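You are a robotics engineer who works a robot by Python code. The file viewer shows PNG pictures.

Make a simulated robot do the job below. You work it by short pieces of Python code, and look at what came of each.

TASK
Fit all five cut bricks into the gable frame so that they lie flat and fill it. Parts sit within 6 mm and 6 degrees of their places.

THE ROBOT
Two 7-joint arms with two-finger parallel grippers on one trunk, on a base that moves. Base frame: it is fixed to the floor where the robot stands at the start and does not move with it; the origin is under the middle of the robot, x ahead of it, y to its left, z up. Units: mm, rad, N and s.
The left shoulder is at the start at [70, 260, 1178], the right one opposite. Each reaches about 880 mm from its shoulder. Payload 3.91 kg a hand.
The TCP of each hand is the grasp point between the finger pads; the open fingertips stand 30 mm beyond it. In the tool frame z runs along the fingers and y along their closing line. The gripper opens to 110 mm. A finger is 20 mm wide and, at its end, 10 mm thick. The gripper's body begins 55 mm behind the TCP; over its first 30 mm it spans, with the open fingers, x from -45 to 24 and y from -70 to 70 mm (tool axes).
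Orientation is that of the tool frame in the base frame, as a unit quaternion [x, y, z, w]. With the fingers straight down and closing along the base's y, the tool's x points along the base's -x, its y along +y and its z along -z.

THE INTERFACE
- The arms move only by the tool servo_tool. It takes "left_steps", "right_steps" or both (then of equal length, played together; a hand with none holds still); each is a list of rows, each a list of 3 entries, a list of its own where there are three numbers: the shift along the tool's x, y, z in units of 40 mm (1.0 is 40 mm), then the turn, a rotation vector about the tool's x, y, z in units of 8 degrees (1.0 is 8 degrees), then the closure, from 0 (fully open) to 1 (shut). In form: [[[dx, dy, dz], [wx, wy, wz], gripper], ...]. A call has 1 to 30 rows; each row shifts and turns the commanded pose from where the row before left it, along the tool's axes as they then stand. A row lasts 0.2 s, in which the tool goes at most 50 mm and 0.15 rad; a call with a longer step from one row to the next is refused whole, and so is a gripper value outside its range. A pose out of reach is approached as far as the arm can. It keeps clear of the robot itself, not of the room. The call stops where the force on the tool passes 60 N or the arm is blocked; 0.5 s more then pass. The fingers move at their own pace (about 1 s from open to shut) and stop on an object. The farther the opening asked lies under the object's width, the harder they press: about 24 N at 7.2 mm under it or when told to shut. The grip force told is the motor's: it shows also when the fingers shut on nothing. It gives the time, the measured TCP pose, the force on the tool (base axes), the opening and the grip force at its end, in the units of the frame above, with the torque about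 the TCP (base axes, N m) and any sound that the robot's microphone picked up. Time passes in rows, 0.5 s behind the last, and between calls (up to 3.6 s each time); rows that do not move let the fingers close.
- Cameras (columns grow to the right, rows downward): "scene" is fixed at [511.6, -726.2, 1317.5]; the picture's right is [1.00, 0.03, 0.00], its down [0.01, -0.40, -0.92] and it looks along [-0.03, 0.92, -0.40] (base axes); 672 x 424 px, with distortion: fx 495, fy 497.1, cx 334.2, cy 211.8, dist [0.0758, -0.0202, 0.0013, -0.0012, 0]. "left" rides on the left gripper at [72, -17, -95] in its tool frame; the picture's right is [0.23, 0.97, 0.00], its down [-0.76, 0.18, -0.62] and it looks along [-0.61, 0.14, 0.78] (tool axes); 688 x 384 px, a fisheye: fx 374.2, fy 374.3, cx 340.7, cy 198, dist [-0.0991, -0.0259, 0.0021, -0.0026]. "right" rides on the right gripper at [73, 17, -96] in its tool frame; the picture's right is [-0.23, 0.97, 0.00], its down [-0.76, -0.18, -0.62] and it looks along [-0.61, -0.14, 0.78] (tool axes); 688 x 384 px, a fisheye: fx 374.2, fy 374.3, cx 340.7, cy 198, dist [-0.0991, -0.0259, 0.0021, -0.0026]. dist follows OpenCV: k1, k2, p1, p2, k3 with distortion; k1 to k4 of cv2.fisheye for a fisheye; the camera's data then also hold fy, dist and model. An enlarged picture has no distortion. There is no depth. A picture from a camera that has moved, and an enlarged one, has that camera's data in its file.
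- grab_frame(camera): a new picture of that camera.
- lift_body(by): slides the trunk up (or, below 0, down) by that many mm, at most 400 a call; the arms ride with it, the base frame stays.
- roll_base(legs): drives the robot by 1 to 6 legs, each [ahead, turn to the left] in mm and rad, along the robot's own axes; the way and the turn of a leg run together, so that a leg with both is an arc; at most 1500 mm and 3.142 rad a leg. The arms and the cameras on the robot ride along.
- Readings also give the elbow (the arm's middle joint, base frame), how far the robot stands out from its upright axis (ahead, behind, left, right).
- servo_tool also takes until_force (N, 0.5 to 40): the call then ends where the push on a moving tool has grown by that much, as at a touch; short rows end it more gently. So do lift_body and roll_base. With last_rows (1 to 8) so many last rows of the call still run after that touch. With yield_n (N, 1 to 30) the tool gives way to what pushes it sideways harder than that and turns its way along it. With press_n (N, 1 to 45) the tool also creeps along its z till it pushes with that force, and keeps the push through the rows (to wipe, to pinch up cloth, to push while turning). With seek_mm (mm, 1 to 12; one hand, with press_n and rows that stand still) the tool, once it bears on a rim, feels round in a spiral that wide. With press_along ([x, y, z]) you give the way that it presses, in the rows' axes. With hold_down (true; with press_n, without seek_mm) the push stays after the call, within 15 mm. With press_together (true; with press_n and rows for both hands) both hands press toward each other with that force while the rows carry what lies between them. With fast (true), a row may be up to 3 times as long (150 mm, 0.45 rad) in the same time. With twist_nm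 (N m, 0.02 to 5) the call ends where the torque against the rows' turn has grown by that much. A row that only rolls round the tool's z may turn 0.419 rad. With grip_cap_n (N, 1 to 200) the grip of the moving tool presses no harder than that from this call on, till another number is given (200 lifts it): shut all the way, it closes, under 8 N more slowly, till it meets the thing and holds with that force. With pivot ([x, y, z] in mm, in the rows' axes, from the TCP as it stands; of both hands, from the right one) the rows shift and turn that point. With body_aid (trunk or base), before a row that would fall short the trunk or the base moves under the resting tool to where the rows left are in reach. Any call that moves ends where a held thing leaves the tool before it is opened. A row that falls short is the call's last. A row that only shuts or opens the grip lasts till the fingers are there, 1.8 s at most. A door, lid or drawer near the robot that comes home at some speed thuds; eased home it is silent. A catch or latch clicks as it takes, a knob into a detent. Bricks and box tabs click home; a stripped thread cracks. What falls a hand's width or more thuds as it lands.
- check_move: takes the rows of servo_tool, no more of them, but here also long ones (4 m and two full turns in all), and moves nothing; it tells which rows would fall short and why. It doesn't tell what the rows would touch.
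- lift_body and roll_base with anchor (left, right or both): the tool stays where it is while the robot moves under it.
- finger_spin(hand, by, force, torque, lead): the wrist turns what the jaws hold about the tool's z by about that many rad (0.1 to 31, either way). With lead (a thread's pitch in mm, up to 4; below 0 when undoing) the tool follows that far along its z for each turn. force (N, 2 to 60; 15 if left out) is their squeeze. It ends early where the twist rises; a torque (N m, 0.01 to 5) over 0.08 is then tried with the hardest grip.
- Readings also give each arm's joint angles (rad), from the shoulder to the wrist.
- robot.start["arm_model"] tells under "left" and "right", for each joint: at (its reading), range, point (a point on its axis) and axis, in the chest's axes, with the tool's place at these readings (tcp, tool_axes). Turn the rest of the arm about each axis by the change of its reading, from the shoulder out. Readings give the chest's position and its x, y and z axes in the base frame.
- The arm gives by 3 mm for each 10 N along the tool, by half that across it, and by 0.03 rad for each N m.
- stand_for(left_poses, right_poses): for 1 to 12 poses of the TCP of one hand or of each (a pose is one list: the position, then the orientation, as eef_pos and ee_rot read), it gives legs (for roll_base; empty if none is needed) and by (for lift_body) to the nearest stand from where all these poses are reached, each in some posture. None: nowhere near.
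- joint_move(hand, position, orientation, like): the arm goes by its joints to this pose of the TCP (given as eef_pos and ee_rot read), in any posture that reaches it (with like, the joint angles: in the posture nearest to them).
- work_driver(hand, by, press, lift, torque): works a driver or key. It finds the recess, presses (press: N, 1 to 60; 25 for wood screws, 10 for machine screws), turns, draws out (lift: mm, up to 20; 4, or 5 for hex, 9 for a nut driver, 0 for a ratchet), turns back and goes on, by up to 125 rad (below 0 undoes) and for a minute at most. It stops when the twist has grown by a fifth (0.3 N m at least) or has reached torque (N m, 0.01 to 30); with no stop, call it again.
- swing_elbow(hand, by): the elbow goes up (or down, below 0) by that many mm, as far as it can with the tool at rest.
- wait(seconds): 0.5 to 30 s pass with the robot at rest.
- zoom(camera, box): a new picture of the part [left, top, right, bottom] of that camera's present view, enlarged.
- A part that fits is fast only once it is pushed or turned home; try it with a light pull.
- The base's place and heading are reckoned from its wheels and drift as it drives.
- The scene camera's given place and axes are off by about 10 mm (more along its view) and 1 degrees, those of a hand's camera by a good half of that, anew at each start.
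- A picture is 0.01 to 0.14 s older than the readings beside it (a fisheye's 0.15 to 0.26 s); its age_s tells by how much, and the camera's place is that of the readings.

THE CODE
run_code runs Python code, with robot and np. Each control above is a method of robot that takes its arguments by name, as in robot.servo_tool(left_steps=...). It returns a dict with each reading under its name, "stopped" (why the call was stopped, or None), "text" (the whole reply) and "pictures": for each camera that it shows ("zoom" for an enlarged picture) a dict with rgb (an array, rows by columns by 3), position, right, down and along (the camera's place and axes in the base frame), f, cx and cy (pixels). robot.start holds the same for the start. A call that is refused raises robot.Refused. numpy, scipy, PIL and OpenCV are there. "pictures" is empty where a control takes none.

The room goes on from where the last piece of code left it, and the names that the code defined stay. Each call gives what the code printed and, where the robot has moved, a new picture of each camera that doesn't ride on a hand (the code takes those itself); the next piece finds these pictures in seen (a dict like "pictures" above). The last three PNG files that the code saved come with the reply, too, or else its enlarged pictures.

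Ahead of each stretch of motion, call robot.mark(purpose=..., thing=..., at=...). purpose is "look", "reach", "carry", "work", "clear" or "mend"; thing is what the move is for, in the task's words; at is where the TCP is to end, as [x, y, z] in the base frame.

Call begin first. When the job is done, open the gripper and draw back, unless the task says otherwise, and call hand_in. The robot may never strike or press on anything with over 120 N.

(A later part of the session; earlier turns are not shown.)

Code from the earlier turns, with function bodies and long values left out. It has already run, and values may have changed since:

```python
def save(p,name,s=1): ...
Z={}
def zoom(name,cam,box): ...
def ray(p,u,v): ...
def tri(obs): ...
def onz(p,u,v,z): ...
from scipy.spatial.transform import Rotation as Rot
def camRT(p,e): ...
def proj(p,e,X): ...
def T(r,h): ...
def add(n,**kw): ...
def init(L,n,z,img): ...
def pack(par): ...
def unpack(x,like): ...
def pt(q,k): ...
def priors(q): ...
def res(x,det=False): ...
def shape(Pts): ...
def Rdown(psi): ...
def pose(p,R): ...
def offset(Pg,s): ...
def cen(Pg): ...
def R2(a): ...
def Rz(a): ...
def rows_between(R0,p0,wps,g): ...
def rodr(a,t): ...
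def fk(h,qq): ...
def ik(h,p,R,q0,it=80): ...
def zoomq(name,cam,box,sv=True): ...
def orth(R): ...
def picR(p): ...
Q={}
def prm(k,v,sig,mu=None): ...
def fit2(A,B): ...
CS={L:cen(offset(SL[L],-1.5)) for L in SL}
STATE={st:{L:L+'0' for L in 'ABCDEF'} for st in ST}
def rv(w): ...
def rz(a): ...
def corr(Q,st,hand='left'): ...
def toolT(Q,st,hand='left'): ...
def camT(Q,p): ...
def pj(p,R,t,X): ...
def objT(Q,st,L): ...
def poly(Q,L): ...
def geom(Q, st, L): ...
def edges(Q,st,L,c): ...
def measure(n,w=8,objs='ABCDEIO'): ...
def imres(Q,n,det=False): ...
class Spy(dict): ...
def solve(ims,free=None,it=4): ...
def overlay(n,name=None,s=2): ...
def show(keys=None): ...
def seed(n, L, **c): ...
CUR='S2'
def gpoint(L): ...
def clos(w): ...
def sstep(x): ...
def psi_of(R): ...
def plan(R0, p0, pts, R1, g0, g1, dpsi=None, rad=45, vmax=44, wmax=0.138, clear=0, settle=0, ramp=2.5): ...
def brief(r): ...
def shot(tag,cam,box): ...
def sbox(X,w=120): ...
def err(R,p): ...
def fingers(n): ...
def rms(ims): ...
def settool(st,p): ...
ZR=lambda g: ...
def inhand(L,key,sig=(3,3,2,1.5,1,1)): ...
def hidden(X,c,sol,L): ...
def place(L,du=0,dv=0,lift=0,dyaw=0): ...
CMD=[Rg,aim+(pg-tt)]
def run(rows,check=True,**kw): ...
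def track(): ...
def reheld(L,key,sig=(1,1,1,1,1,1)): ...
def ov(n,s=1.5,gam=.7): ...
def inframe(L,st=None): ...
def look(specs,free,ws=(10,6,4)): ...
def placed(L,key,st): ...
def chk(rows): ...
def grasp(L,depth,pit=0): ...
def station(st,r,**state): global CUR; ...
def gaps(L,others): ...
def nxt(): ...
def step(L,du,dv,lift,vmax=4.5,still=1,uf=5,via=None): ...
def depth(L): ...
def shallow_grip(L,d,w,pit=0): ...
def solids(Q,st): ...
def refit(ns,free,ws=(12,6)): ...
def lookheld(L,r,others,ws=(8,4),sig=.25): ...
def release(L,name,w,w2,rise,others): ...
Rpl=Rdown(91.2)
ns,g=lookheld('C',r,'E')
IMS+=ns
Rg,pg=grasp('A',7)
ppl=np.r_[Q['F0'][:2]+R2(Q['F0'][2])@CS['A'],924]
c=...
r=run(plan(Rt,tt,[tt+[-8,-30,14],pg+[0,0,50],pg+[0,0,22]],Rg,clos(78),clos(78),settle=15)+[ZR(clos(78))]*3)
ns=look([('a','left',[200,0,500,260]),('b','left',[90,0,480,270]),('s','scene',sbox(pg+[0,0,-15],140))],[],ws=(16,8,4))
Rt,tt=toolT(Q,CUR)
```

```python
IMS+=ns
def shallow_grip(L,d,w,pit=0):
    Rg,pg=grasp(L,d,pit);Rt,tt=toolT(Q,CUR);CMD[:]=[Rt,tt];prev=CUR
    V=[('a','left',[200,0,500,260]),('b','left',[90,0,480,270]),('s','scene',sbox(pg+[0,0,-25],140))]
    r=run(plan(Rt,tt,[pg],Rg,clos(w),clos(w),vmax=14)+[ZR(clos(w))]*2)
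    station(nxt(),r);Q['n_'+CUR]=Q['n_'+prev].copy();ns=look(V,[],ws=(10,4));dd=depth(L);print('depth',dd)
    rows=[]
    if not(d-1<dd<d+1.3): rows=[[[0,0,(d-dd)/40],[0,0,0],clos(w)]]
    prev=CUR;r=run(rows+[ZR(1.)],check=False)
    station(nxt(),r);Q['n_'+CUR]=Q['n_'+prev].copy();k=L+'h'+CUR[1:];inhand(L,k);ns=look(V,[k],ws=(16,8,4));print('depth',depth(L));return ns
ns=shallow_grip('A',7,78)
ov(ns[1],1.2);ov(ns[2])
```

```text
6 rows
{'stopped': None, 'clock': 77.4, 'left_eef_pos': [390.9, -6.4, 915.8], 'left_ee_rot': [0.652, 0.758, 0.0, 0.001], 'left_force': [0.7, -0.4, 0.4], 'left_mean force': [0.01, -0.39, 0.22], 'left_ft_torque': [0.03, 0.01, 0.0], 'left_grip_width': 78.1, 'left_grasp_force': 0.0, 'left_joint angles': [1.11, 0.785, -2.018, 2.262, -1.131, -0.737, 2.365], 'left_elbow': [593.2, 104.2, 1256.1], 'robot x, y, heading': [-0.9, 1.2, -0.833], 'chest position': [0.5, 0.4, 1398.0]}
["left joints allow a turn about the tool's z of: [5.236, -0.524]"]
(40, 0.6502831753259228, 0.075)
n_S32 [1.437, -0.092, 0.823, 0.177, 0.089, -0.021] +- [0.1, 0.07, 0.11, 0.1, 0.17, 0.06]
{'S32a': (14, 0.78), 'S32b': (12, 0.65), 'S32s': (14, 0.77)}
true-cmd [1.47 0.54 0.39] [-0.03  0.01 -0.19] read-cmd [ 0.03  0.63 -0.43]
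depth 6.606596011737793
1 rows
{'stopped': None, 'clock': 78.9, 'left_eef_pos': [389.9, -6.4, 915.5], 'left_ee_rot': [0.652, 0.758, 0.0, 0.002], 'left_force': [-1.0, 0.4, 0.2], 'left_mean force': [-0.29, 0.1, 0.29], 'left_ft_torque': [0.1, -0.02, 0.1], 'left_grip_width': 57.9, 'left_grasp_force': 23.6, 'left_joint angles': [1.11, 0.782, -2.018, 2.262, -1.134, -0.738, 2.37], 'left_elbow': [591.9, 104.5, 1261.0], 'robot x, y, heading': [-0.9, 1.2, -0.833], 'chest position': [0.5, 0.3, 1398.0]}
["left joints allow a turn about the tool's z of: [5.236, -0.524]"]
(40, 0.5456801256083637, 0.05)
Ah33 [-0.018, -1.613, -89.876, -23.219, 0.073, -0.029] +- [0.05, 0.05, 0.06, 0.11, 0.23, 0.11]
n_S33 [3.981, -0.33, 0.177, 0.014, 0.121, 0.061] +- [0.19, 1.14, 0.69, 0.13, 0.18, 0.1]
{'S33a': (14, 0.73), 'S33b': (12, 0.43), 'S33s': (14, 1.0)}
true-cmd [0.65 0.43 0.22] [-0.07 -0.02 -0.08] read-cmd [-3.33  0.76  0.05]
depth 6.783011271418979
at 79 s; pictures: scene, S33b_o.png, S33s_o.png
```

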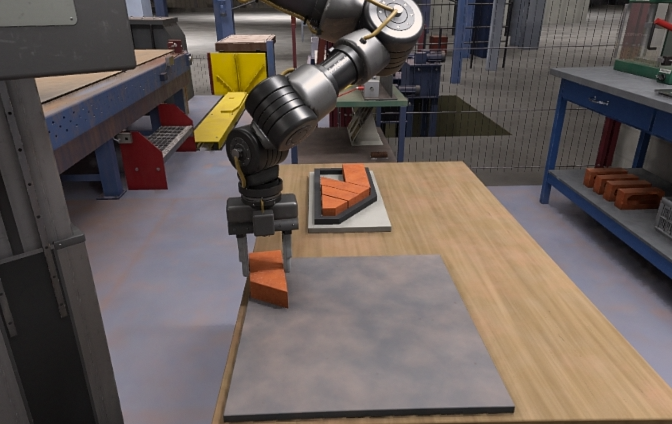

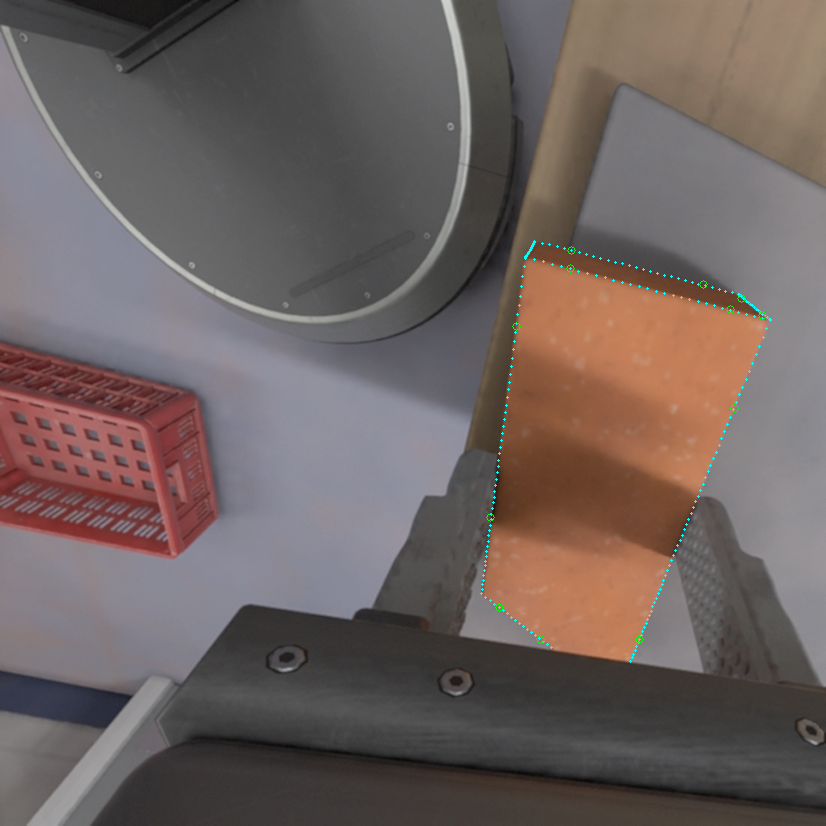

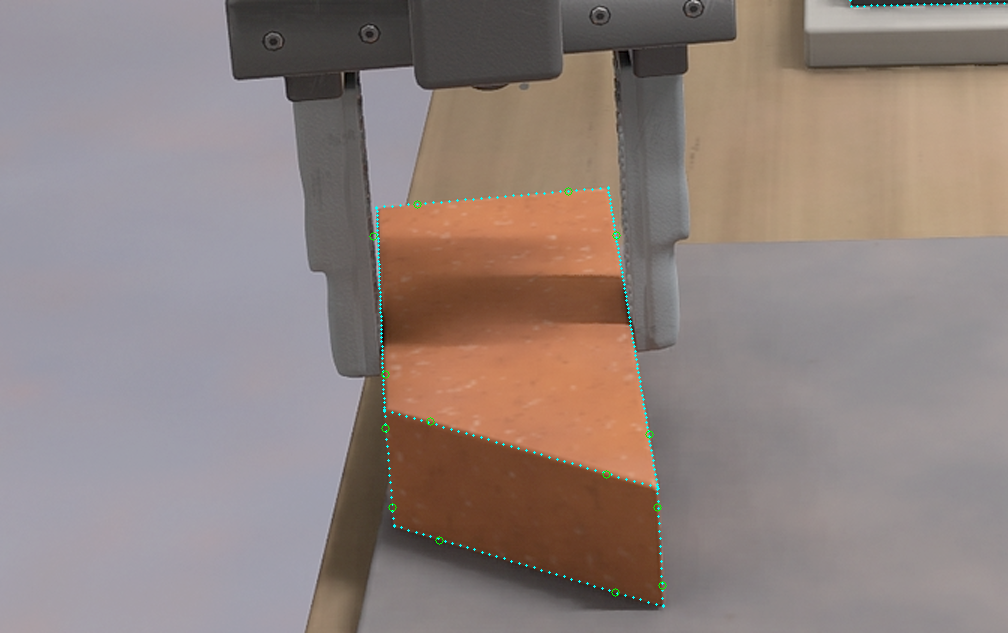

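```python
IMS+=ns
Rt,tt=toolT(Q,CUR);CMD[:]=[Rt,tt]
Rp,pp=place('A',-.3,1.2,42)
robot.mark(purpose='carry',thing='last cut brick',at=place('A',0,0,8)[1].round().tolist())
r=run(plan(Rt,tt,[tt+[0,0,58],np.array([475,170,pp[2]+24]),pp+[0,0,26],pp],Rp,1,1,clear=18,settle=12,vmax=36,ramp=3)+[ZR(1.)]*3)
ns,g=lookheld('A',r,'EC',ws=(12,7,4),sig=.7)
for n in (ns[1],ns[2],ns[3]): ov(n,1.5)
print(depth('A'))
```

```text
22 rows
{'stopped': None, 'clock': 83.6, 'left_eef_pos': [507.5, 490.6, 960.2], 'left_ee_rot': [0.702, 0.712, 0.001, 0.001], 'left_force': [-0.2, 0.1, -4.5], 'left_mean force': [0.04, 0.31, -4.3], 'left_ft_torque': [-0.04, 0.01, 0.0], 'left_grip_width': 57.9, 'left_grasp_force': 24.2, 'left_joint angles': [1.199, 2.051, -2.368, 1.628, -0.435, 0.113, 0.421], 'left_elbow': [389.4, 470.7, 1433.7], 'robot x, y, heading': [-0.9, 1.2, -0.833], 'chest position': [0.8, 0.5, 1397.6]}
["left joints allow a turn about the tool's z of: [3.665, -2.967]"]
(154, 0.7707850939377503, 0.09090909090909091)
Ah34 [-0.046, -1.668, -89.825, -23.041, 0.827, 0.04] +- [0.04, 0.06, 0.05, 0.1, 0.23, 0.1]
n_S34 [3.414, -0.646, -0.16, 0.057, -0.179, 0.382] +- [0.13, 0.11, 0.11, 0.08, 0.08, 0.04]
{'S34a': (26, 0.71), 'S34b': (24, 0.71), 'S34c': (28, 0.67), 'S34s': (76, 0.85)}
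true-cmd [ 0.87 -0.28  0.38] [ 0.08 -0.17  0.3 ] read-cmd [-2.54  0.36  0.54]
A du -0.59 dv 2.19 lift 42.56 yaw 0.35 tilt [0.01 0.58]
gaps {'end1': 2.01, 'base': 3.06, 'E': 2.2, 'C': 1.08}
6.9824247182853405
at 84 s; pictures: scene, S34b_o.png, S34c_o.png, S34s_o.png
```

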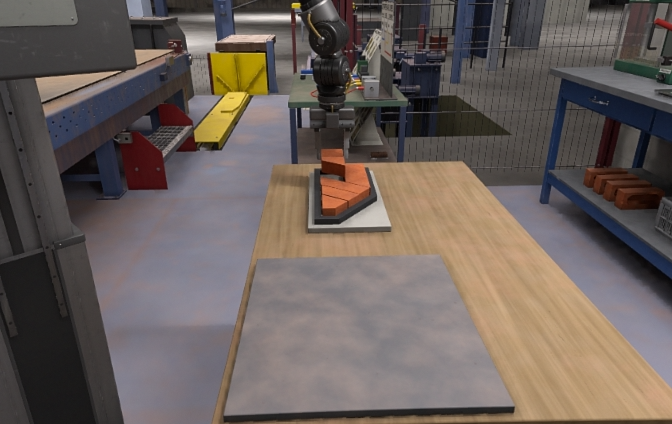

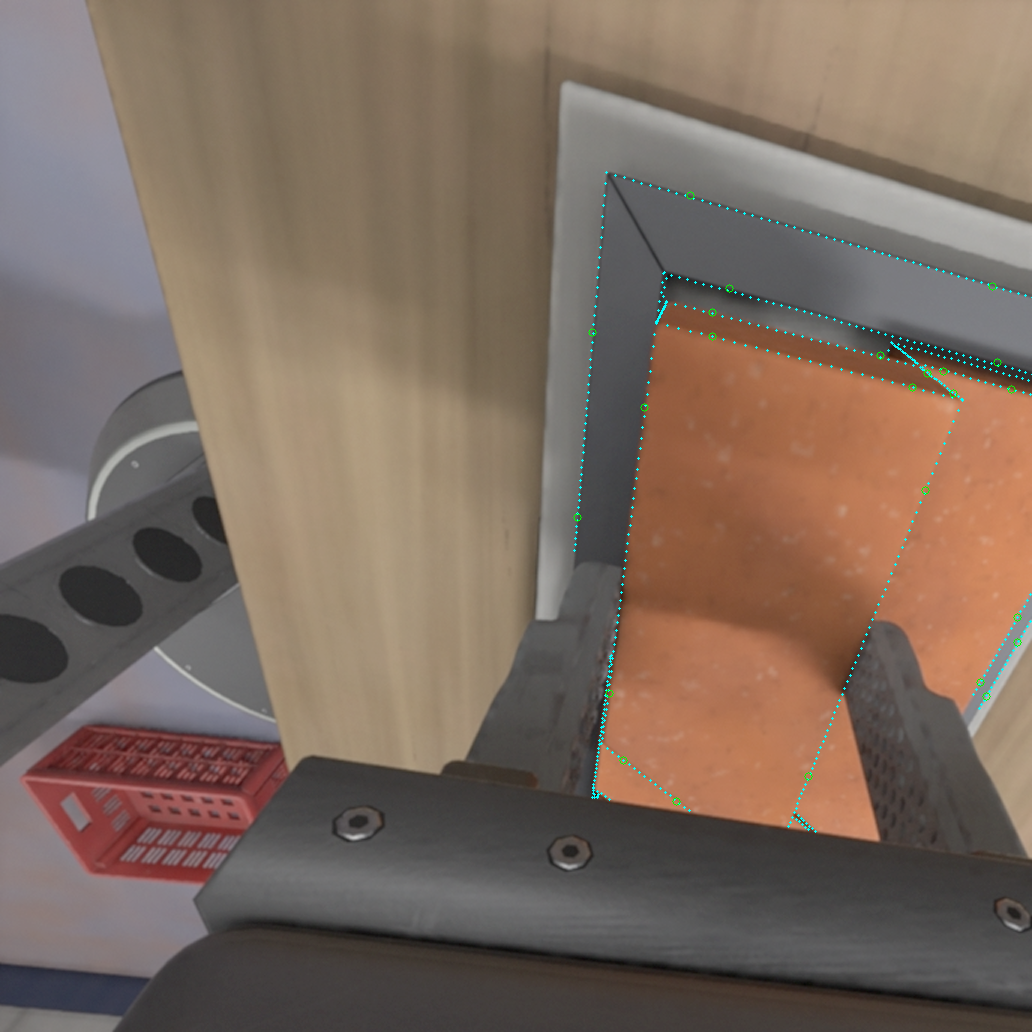

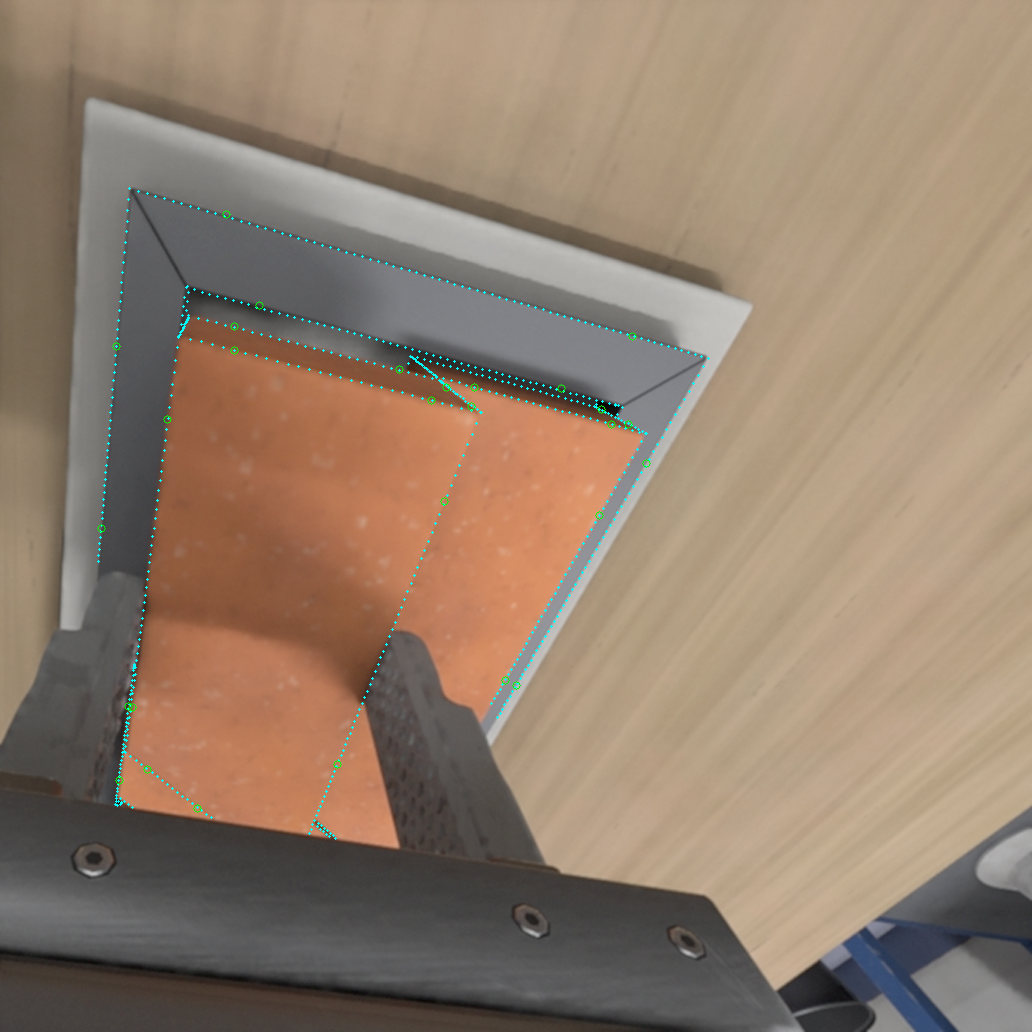

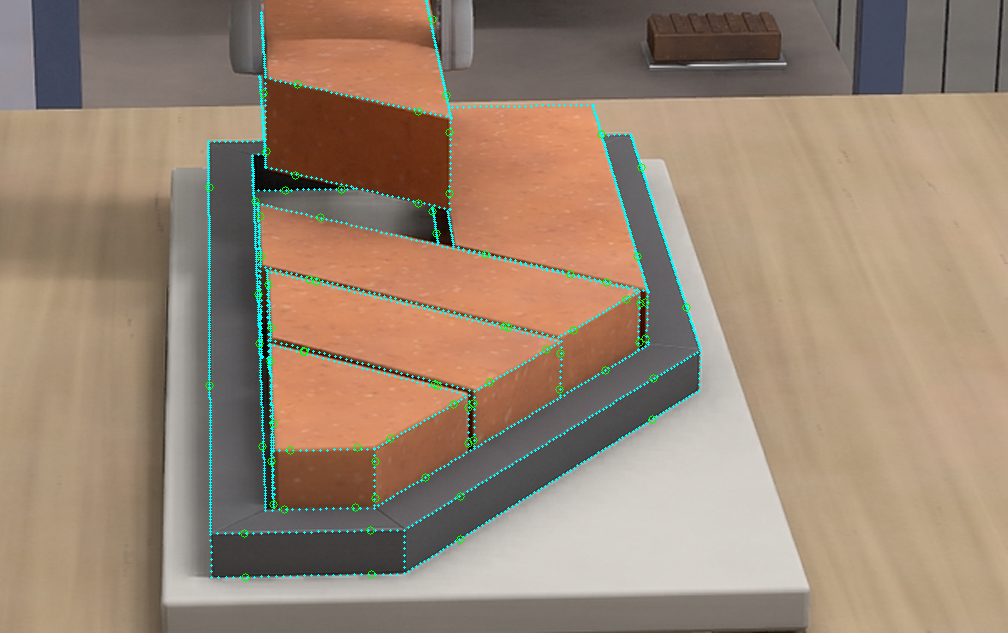

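```python
IMS+=ns
r=step('A',-.3,1.1,17.5,via=(.5,.7,34))
ns,g=lookheld('A',r,'EC')
if g>.7 and not r['stopped']:
    r=step('A',-.4,1.1,depth('A')+.2,vmax=3.5,uf=4)
    ns,g=lookheld('A',r,'EC')
print(depth('A'));ov(ns[2]);ov(ns[3])
```

```text
8 rows
{'stopped': None, 'clock': 85.5, 'left_eef_pos': [507.7, 492.3, 934.5], 'left_ee_rot': [0.702, 0.712, 0.003, 0.003], 'left_force': [-2.6, -0.2, -3.7], 'left_ft_torque': [-0.01, 0.02, 0.01], 'left_grip_width': 57.9, 'left_grasp_force': 24.4, 'left_joint angles': [1.293, 2.009, -2.505, 1.573, -0.377, 0.112, 0.426], 'left_elbow': [399.1, 467.4, 1417.1], 'robot x, y, heading': [-0.9, 1.2, -0.833], 'chest position': [0.6, 0.5, 1397.6]}
["left joints allow a turn about the tool's z of: [3.665, -3.142]"]
(142, 0.6829758500890826, 0.04929577464788732)
Ah35 [0.058, -1.571, -89.775, -23.276, 0.345, -0.371] +- [0.04, 0.04, 0.04, 0.08, 0.17, 0.08]
n_S35 [2.952, -1.416, 0.55, -0.153, 0.064, -0.155] +- [0.1, 0.08, 0.1, 0.08, 0.08, 0.04]
{'S35a': (26, 0.72), 'S35b': (18, 0.48), 'S35c': (26, 0.74), 'S35s': (72, 0.83)}
true-cmd [2.2  0.69 0.17] [-0.25  0.41 -0.17] read-cmd [-0.75  2.1  -0.38]
A du 0.34 dv 3.05 lift 17.42 yaw -0.11 tilt [ 0.16 -0.07]
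gaps {'end1': 1.1, 'base': 4.56, 'E': 3.61, 'C': 0.49}
6.732434693628845
at 86 s; pictures: scene, S35c_o.png, S35s_o.png
```

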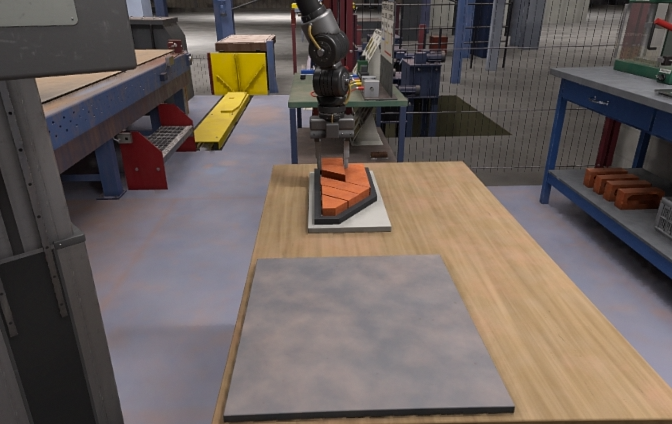

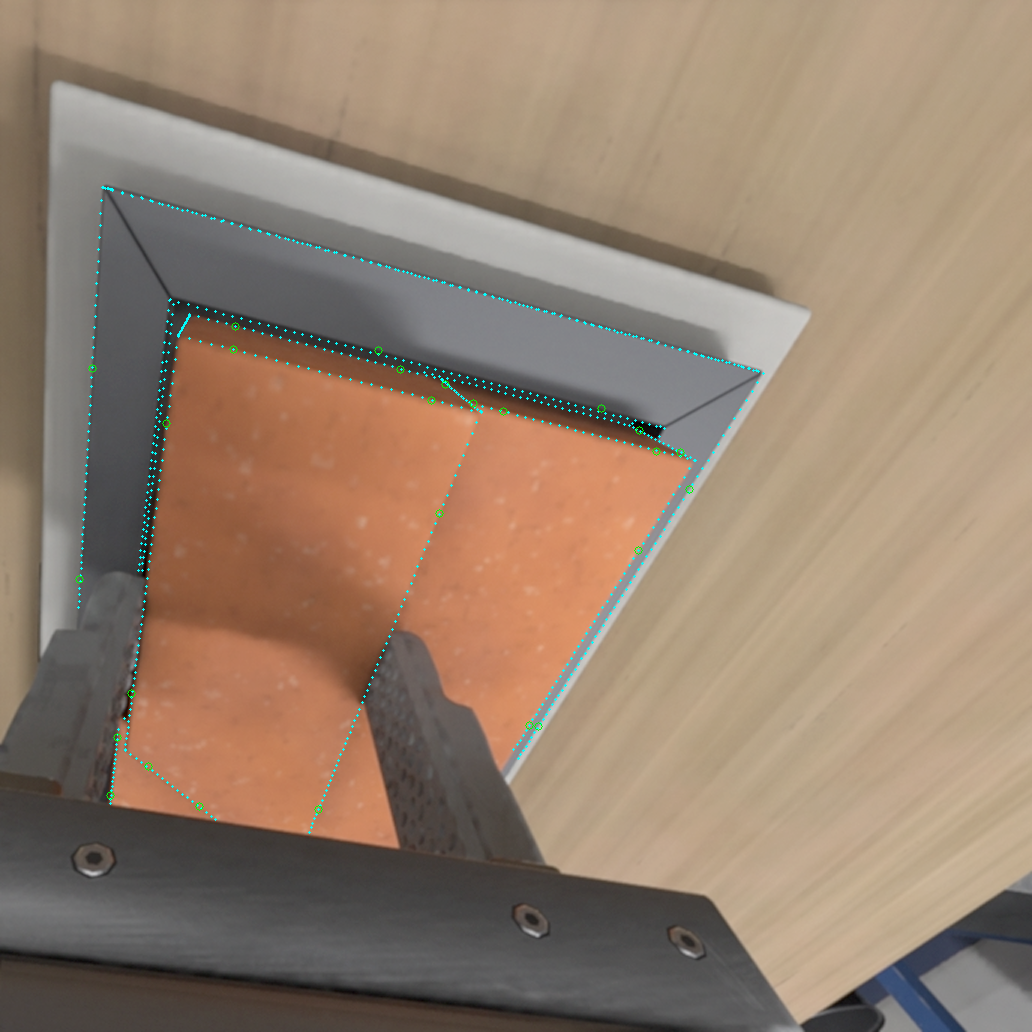

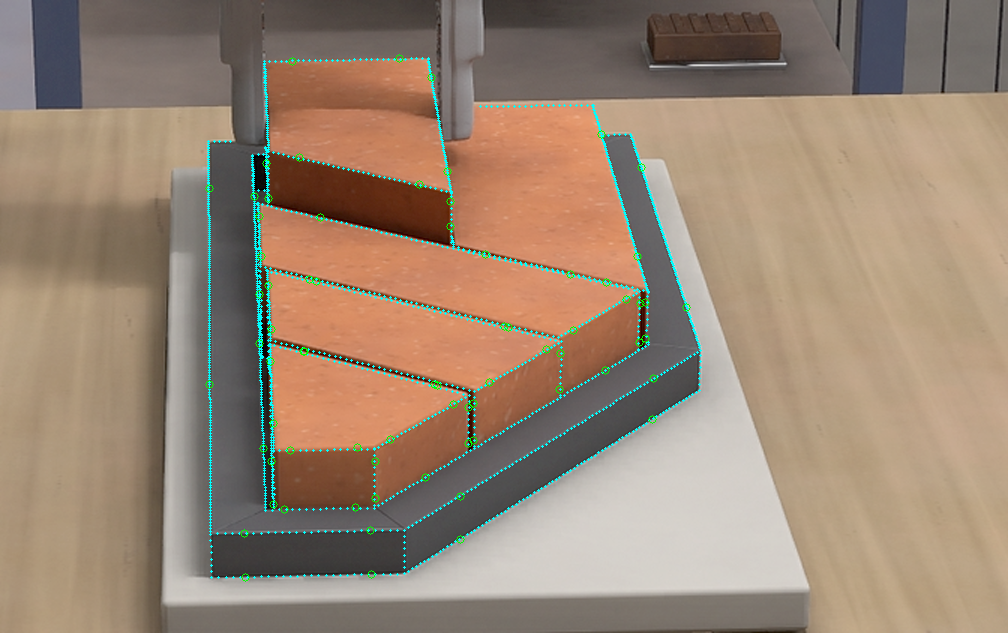

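```python
r=step('A',-.2,.4,7.3,vmax=3.5,uf=4,via=(-.3,1.2,15))
ns,g=lookheld('A',r,'EC')
print(depth('A'));ov(ns[2],1.2);ov(ns[3])
```

```text
6 rows
{'stopped': None, 'clock': 87.0, 'left_eef_pos': [505.2, 492.5, 926.7], 'left_ee_rot': [0.702, 0.712, 0.003, 0.003], 'left_force': [-0.4, -0.9, -3.3], 'left_ft_torque': [0.0, 0.0, 0.01], 'left_grip_width': 57.9, 'left_grasp_force': 23.8, 'left_joint angles': [1.361, 2.012, -2.557, 1.552, -0.387, 0.101, 0.407], 'left_elbow': [395.1, 468.3, 1405.4], 'robot x, y, heading': [-0.9, 1.2, -0.833], 'chest position': [-0.2, 1.3, 1398.8]}
["left joints allow a turn about the tool's z of: [3.316, -3.142]"]
(142, 0.6867340798971113, 0.056338028169014086)
Ah36 [0.042, -1.554, -89.743, -23.315, 0.112, -0.396] +- [0.04, 0.04, 0.04, 0.08, 0.17, 0.08]
n_S36 [4.237, -2.423, 1.094, -0.07, 0.029, -0.043] +- [0.09, 0.08, 0.11, 0.08, 0.08, 0.04]
{'S36a': (26, 0.73), 'S36b': (20, 0.85), 'S36c': (26, 0.76), 'S36s': (70, 0.83)}
true-cmd [0.73 0.42 0.87] [ 0.26 -0.2  -0.1 ] read-cmd [-3.51  2.84 -0.23]
A du 0.29 dv 1.20 lift 8.14 yaw -0.07 tilt [ 0.28 -0.44]
gaps {'end1': 1.11, 'base': 2.94, 'E': 2.68, 'C': 2.11}
6.687790480059503
at 87 s; pictures: scene, S36c_o.png, S36s_o.png
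```

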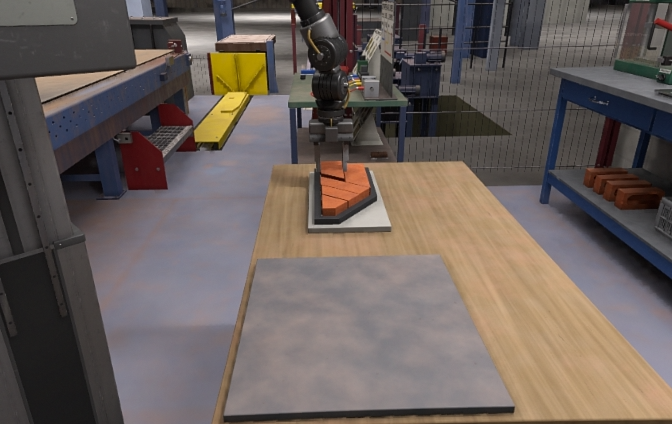

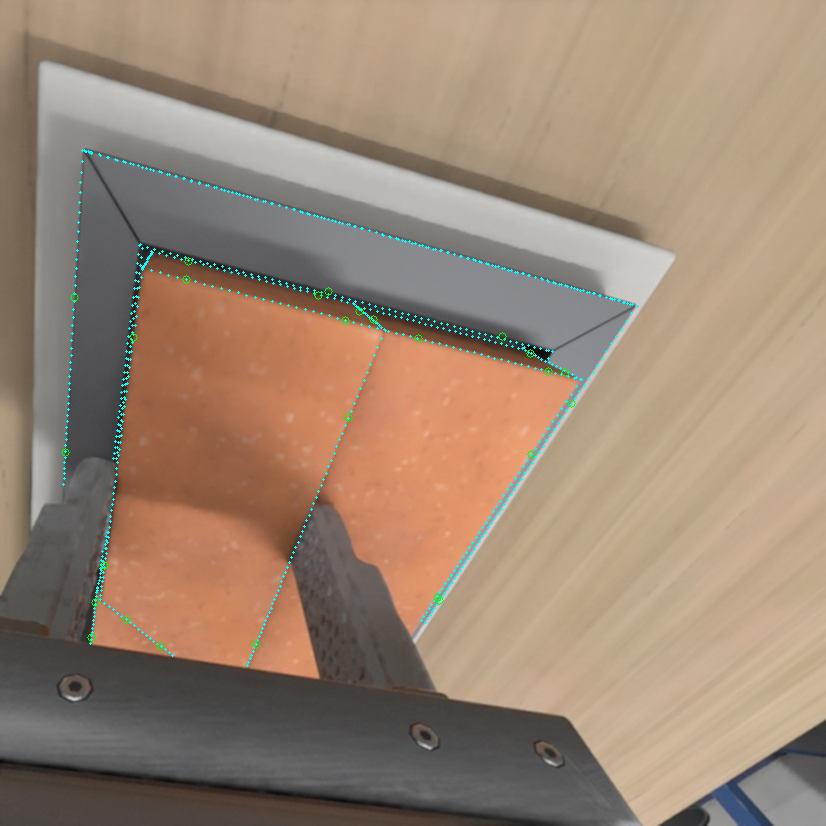

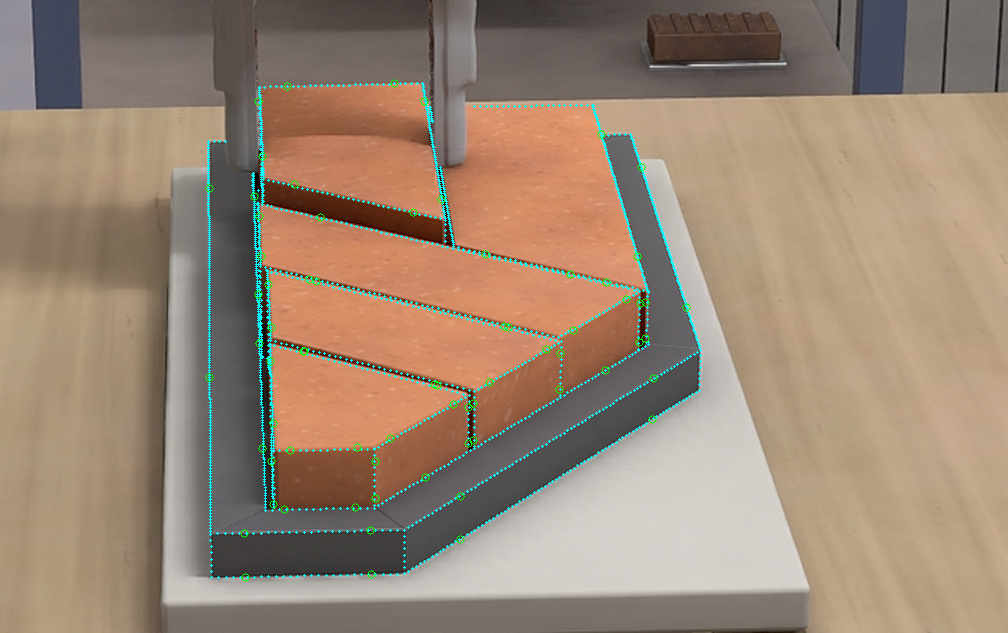

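```python
last=CUR;Rt,tt=toolT(Q,CUR);CMD[:]=[Rt,tt];end=tt+[25,-50,160]
robot.mark(purpose='clear',thing='last cut brick',at=end.round().tolist())
r=run([ZR(clos(63))]+plan(Rt,tt,[tt+[0,0,55],end],Rt,clos(63),0,clear=15))
station(nxt(),r);Q['n_'+CUR]=Q['n_'+last].copy();fr=[]
for M in 'ABCDE':
    R,t=objT(Q,last,M);k=M+'f';prm(k,[t[0],t[1],psi_of(R),Q['zp'][0]+Q['h'][0],0,0],3);STATE[CUR][M]=k;fr.append(k)
ns=[shot('a','left',[200,0,500,260]),shot('b','left',[240,10,460,230]),shot('s','scene',[292,155,412,240])]
refit(ns,fr,(12,7,4))
for M in 'DBECA': inframe(M)
ov(ns[1],1.3);save(Z[ns[1]],'fin_l.png',1.3);save(Z[ns[2]],'fin_s.png',1.6)
```

```text
7 rows
{'stopped': None, 'clock': 89.3, 'left_eef_pos': [528.1, 442.0, 1086.0], 'left_ee_rot': [0.702, 0.712, 0.004, 0.002], 'left_force': [0.1, -0.6, 0.0], 'left_ft_torque': [0.01, -0.05, 0.02], 'left_grip_width': 109.7, 'left_grasp_force': 0.1, 'left_joint angles': [0.916, 2.232, -1.799, 1.909, -0.726, 0.131, 0.538], 'left_elbow': [356.4, 462.2, 1521.9], 'robot x, y, heading': [-0.9, 1.2, -0.833], 'chest position': [1.5, -0.3, 1397.0]}
["left joints allow a turn about the tool's z of: [3.665, -2.618]"]
(152, 0.5459060613028858, 0.019736842105263157)
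Af [510.486, 490.576, 0.736, 894.582, 1.113, -0.637] +- [0.08, 0.33, 0.08, 0.31, 0.37, 0.43]
Bf [520.574, 333.583, 1.048, 894.302, 0.235, -0.138] +- [0.08, 0.18, 0.09, 0.12, 0.21, 0.22]
Cf [570.797, 469.132, 0.925, 894.393, -0.732, 1.591] +- [0.11, 0.34, 0.08, 0.47, 0.31, 0.42]
Df [505.256, 279.313, 1.083, 894.318, 0.12, -0.141] +- [0.08, 0.13, 0.11, 0.09, 0.15, 0.22]
Ef [532.583, 384.924, 1.159, 894.319, 0.236, -0.124] +- [0.08, 0.2, 0.07, 0.13, 0.22, 0.22]
n_S37 [3.393, -2.903, -0.336, 0.032, -0.186, 0.069] +- [0.35, 0.44, 0.21, 0.08, 0.1, 0.03]
{'S37a': (44, 0.37), 'S37b': (44, 0.42), 'S37s': (64, 0.6)}
true-cmd [-3.81 -0.15 -1.7 ] [ 0.31 -0.17  0.03] read-cmd [-7.21  2.75 -1.36]
D du -0.13 dv 1.00 lift 0.35 yaw -0.06 tilt [ 0.12 -0.14]
B du 0.28 dv 1.36 lift 0.33 yaw -0.10 tilt [ 0.23 -0.14]
E du 0.64 dv -0.45 lift 0.35 yaw 0.01 tilt [ 0.23 -0.13]
C du -1.45 dv 1.22 lift 0.42 yaw -0.22 tilt [-0.7  1.6]
A du -1.11 dv 0.82 lift 0.61 yaw -0.41 tilt [ 1.1  -0.66]
at 89 s; pictures: scene, S37b_o.png, fin_l.png, fin_s.png
```

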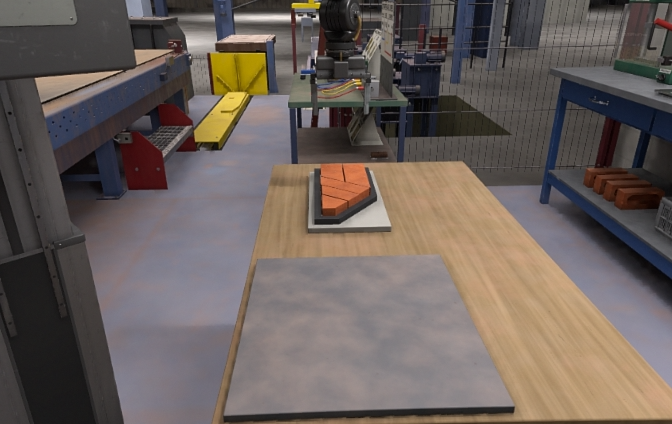

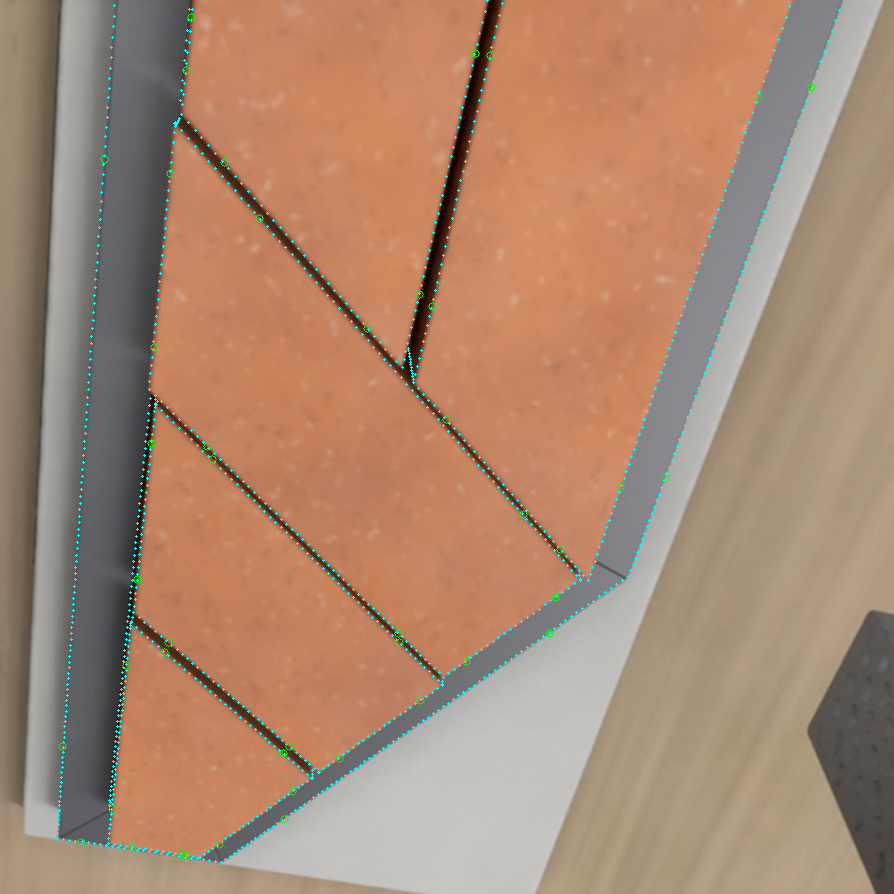

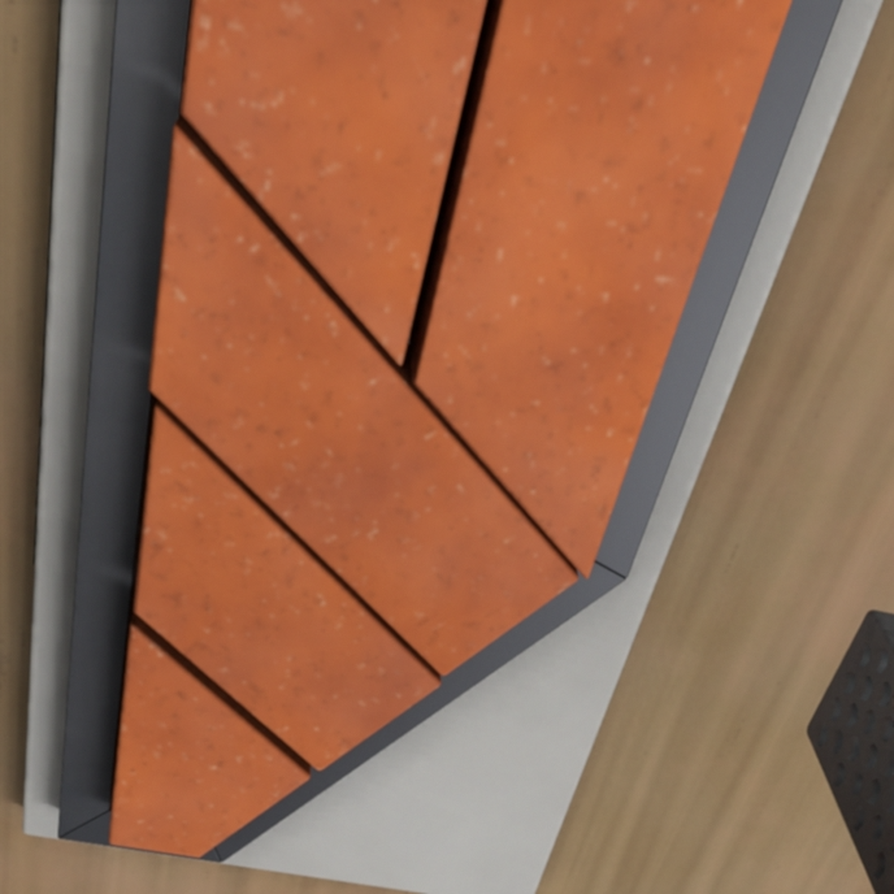

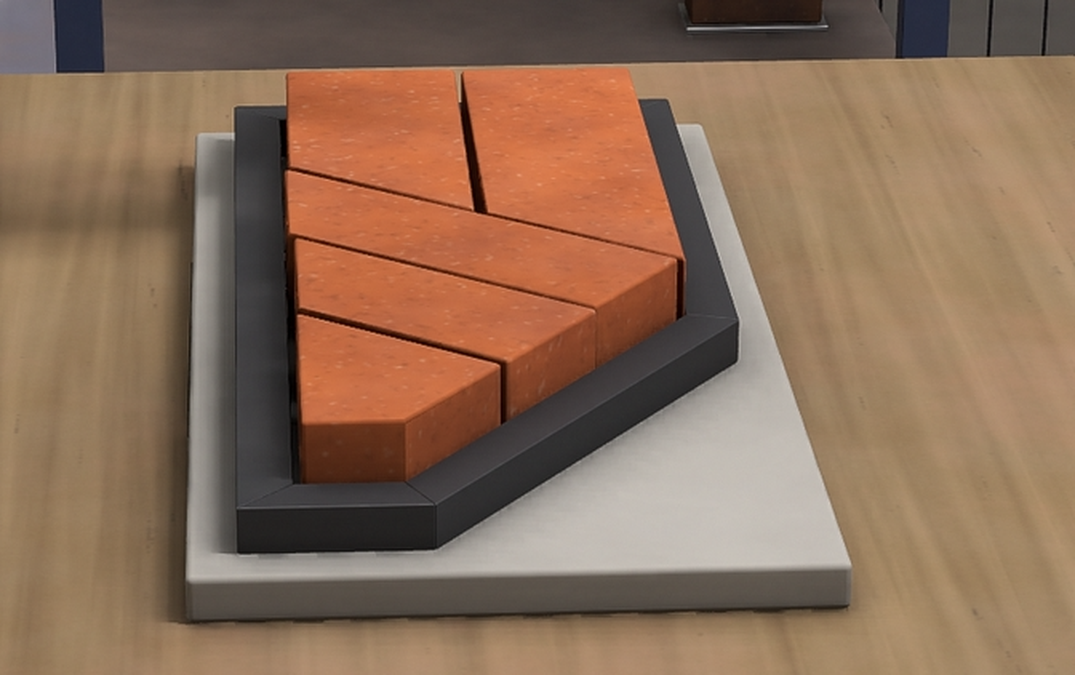

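```python
ns+=[shot('c','left',[150,0,520,150]),shot('d','left',[270,0,480,100])]
for M in 'AC': Q[M+'f'][4:]=0
refit(ns,fr,(5,4))
for M in 'DBECA': inframe(M)
save(Z[ns[3]],'fin_c.png',1.4)
```

```text
(228, 0.5806660464571178, 0.03070175438596491)
Af [510.422, 490.351, 0.747, 894.706, 1.063, -0.838] +- [0.07, 0.22, 0.05, 0.19, 0.22, 0.39]
Bf [520.471, 333.291, 1.042, 894.181, 0.513, -0.471] +- [0.07, 0.15, 0.08, 0.1, 0.17, 0.18]
Cf [570.715, 468.036, 1.249, 894.747, 0.748, 1.045] +- [0.07, 0.23, 0.05, 0.16, 0.14, 0.29]
Df [505.207, 279.228, 1.115, 894.347, 0.229, -0.223] +- [0.08, 0.12, 0.11, 0.09, 0.14, 0.21]
Ef [532.503, 384.663, 1.168, 894.265, 0.41, -0.261] +- [0.06, 0.17, 0.06, 0.1, 0.16, 0.14]
n_S37 [3.21, -3.452, -0.042, 0.14, -0.23, 0.068] +- [0.31, 0.37, 0.16, 0.06, 0.08, 0.03]
{'S37a': (44, 0.37), 'S37b': (44, 0.5), 'S37s': (68, 0.69), 'S37c': (46, 0.35), 'S37d': (26, 0.4)}
true-cmd [-4.  -0.7 -1.4] [ 0.42 -0.22  0.03] read-cmd [-7.21  2.75 -1.36]
D du -0.22 dv 0.95 lift 0.38 yaw -0.03 tilt [ 0.22 -0.23]
B du -0.01 dv 1.26 lift 0.21 yaw -0.10 tilt [ 0.5  -0.48]
E du 0.38 dv -0.54 lift 0.29 yaw 0.02 tilt [ 0.4  -0.27]
C du -2.55 dv 1.11 lift 0.78 yaw 0.10 tilt [0.77 1.03]
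A du -1.33 dv 0.75 lift 0.73 yaw -0.40 tilt [ 1.05 -0.86]
at 89 s; pictures: fin_c.png
```

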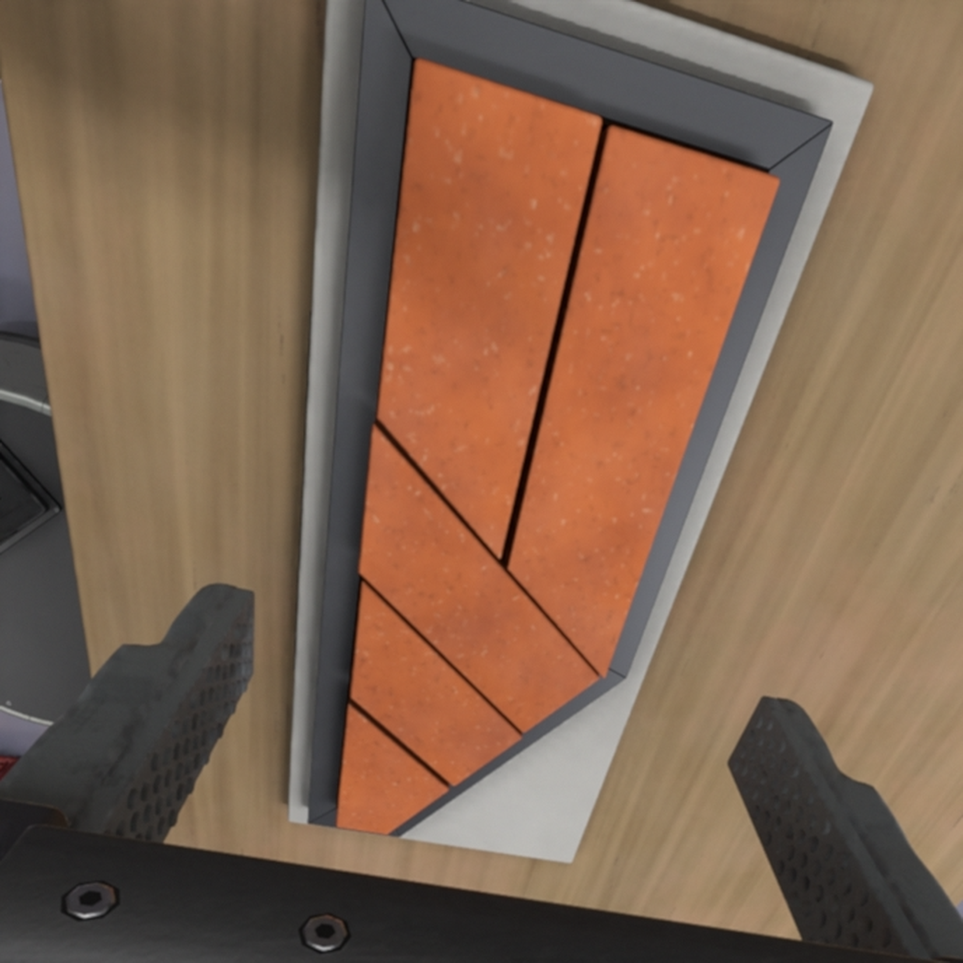

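Request:
hand_in()

```text
Handed in.
```

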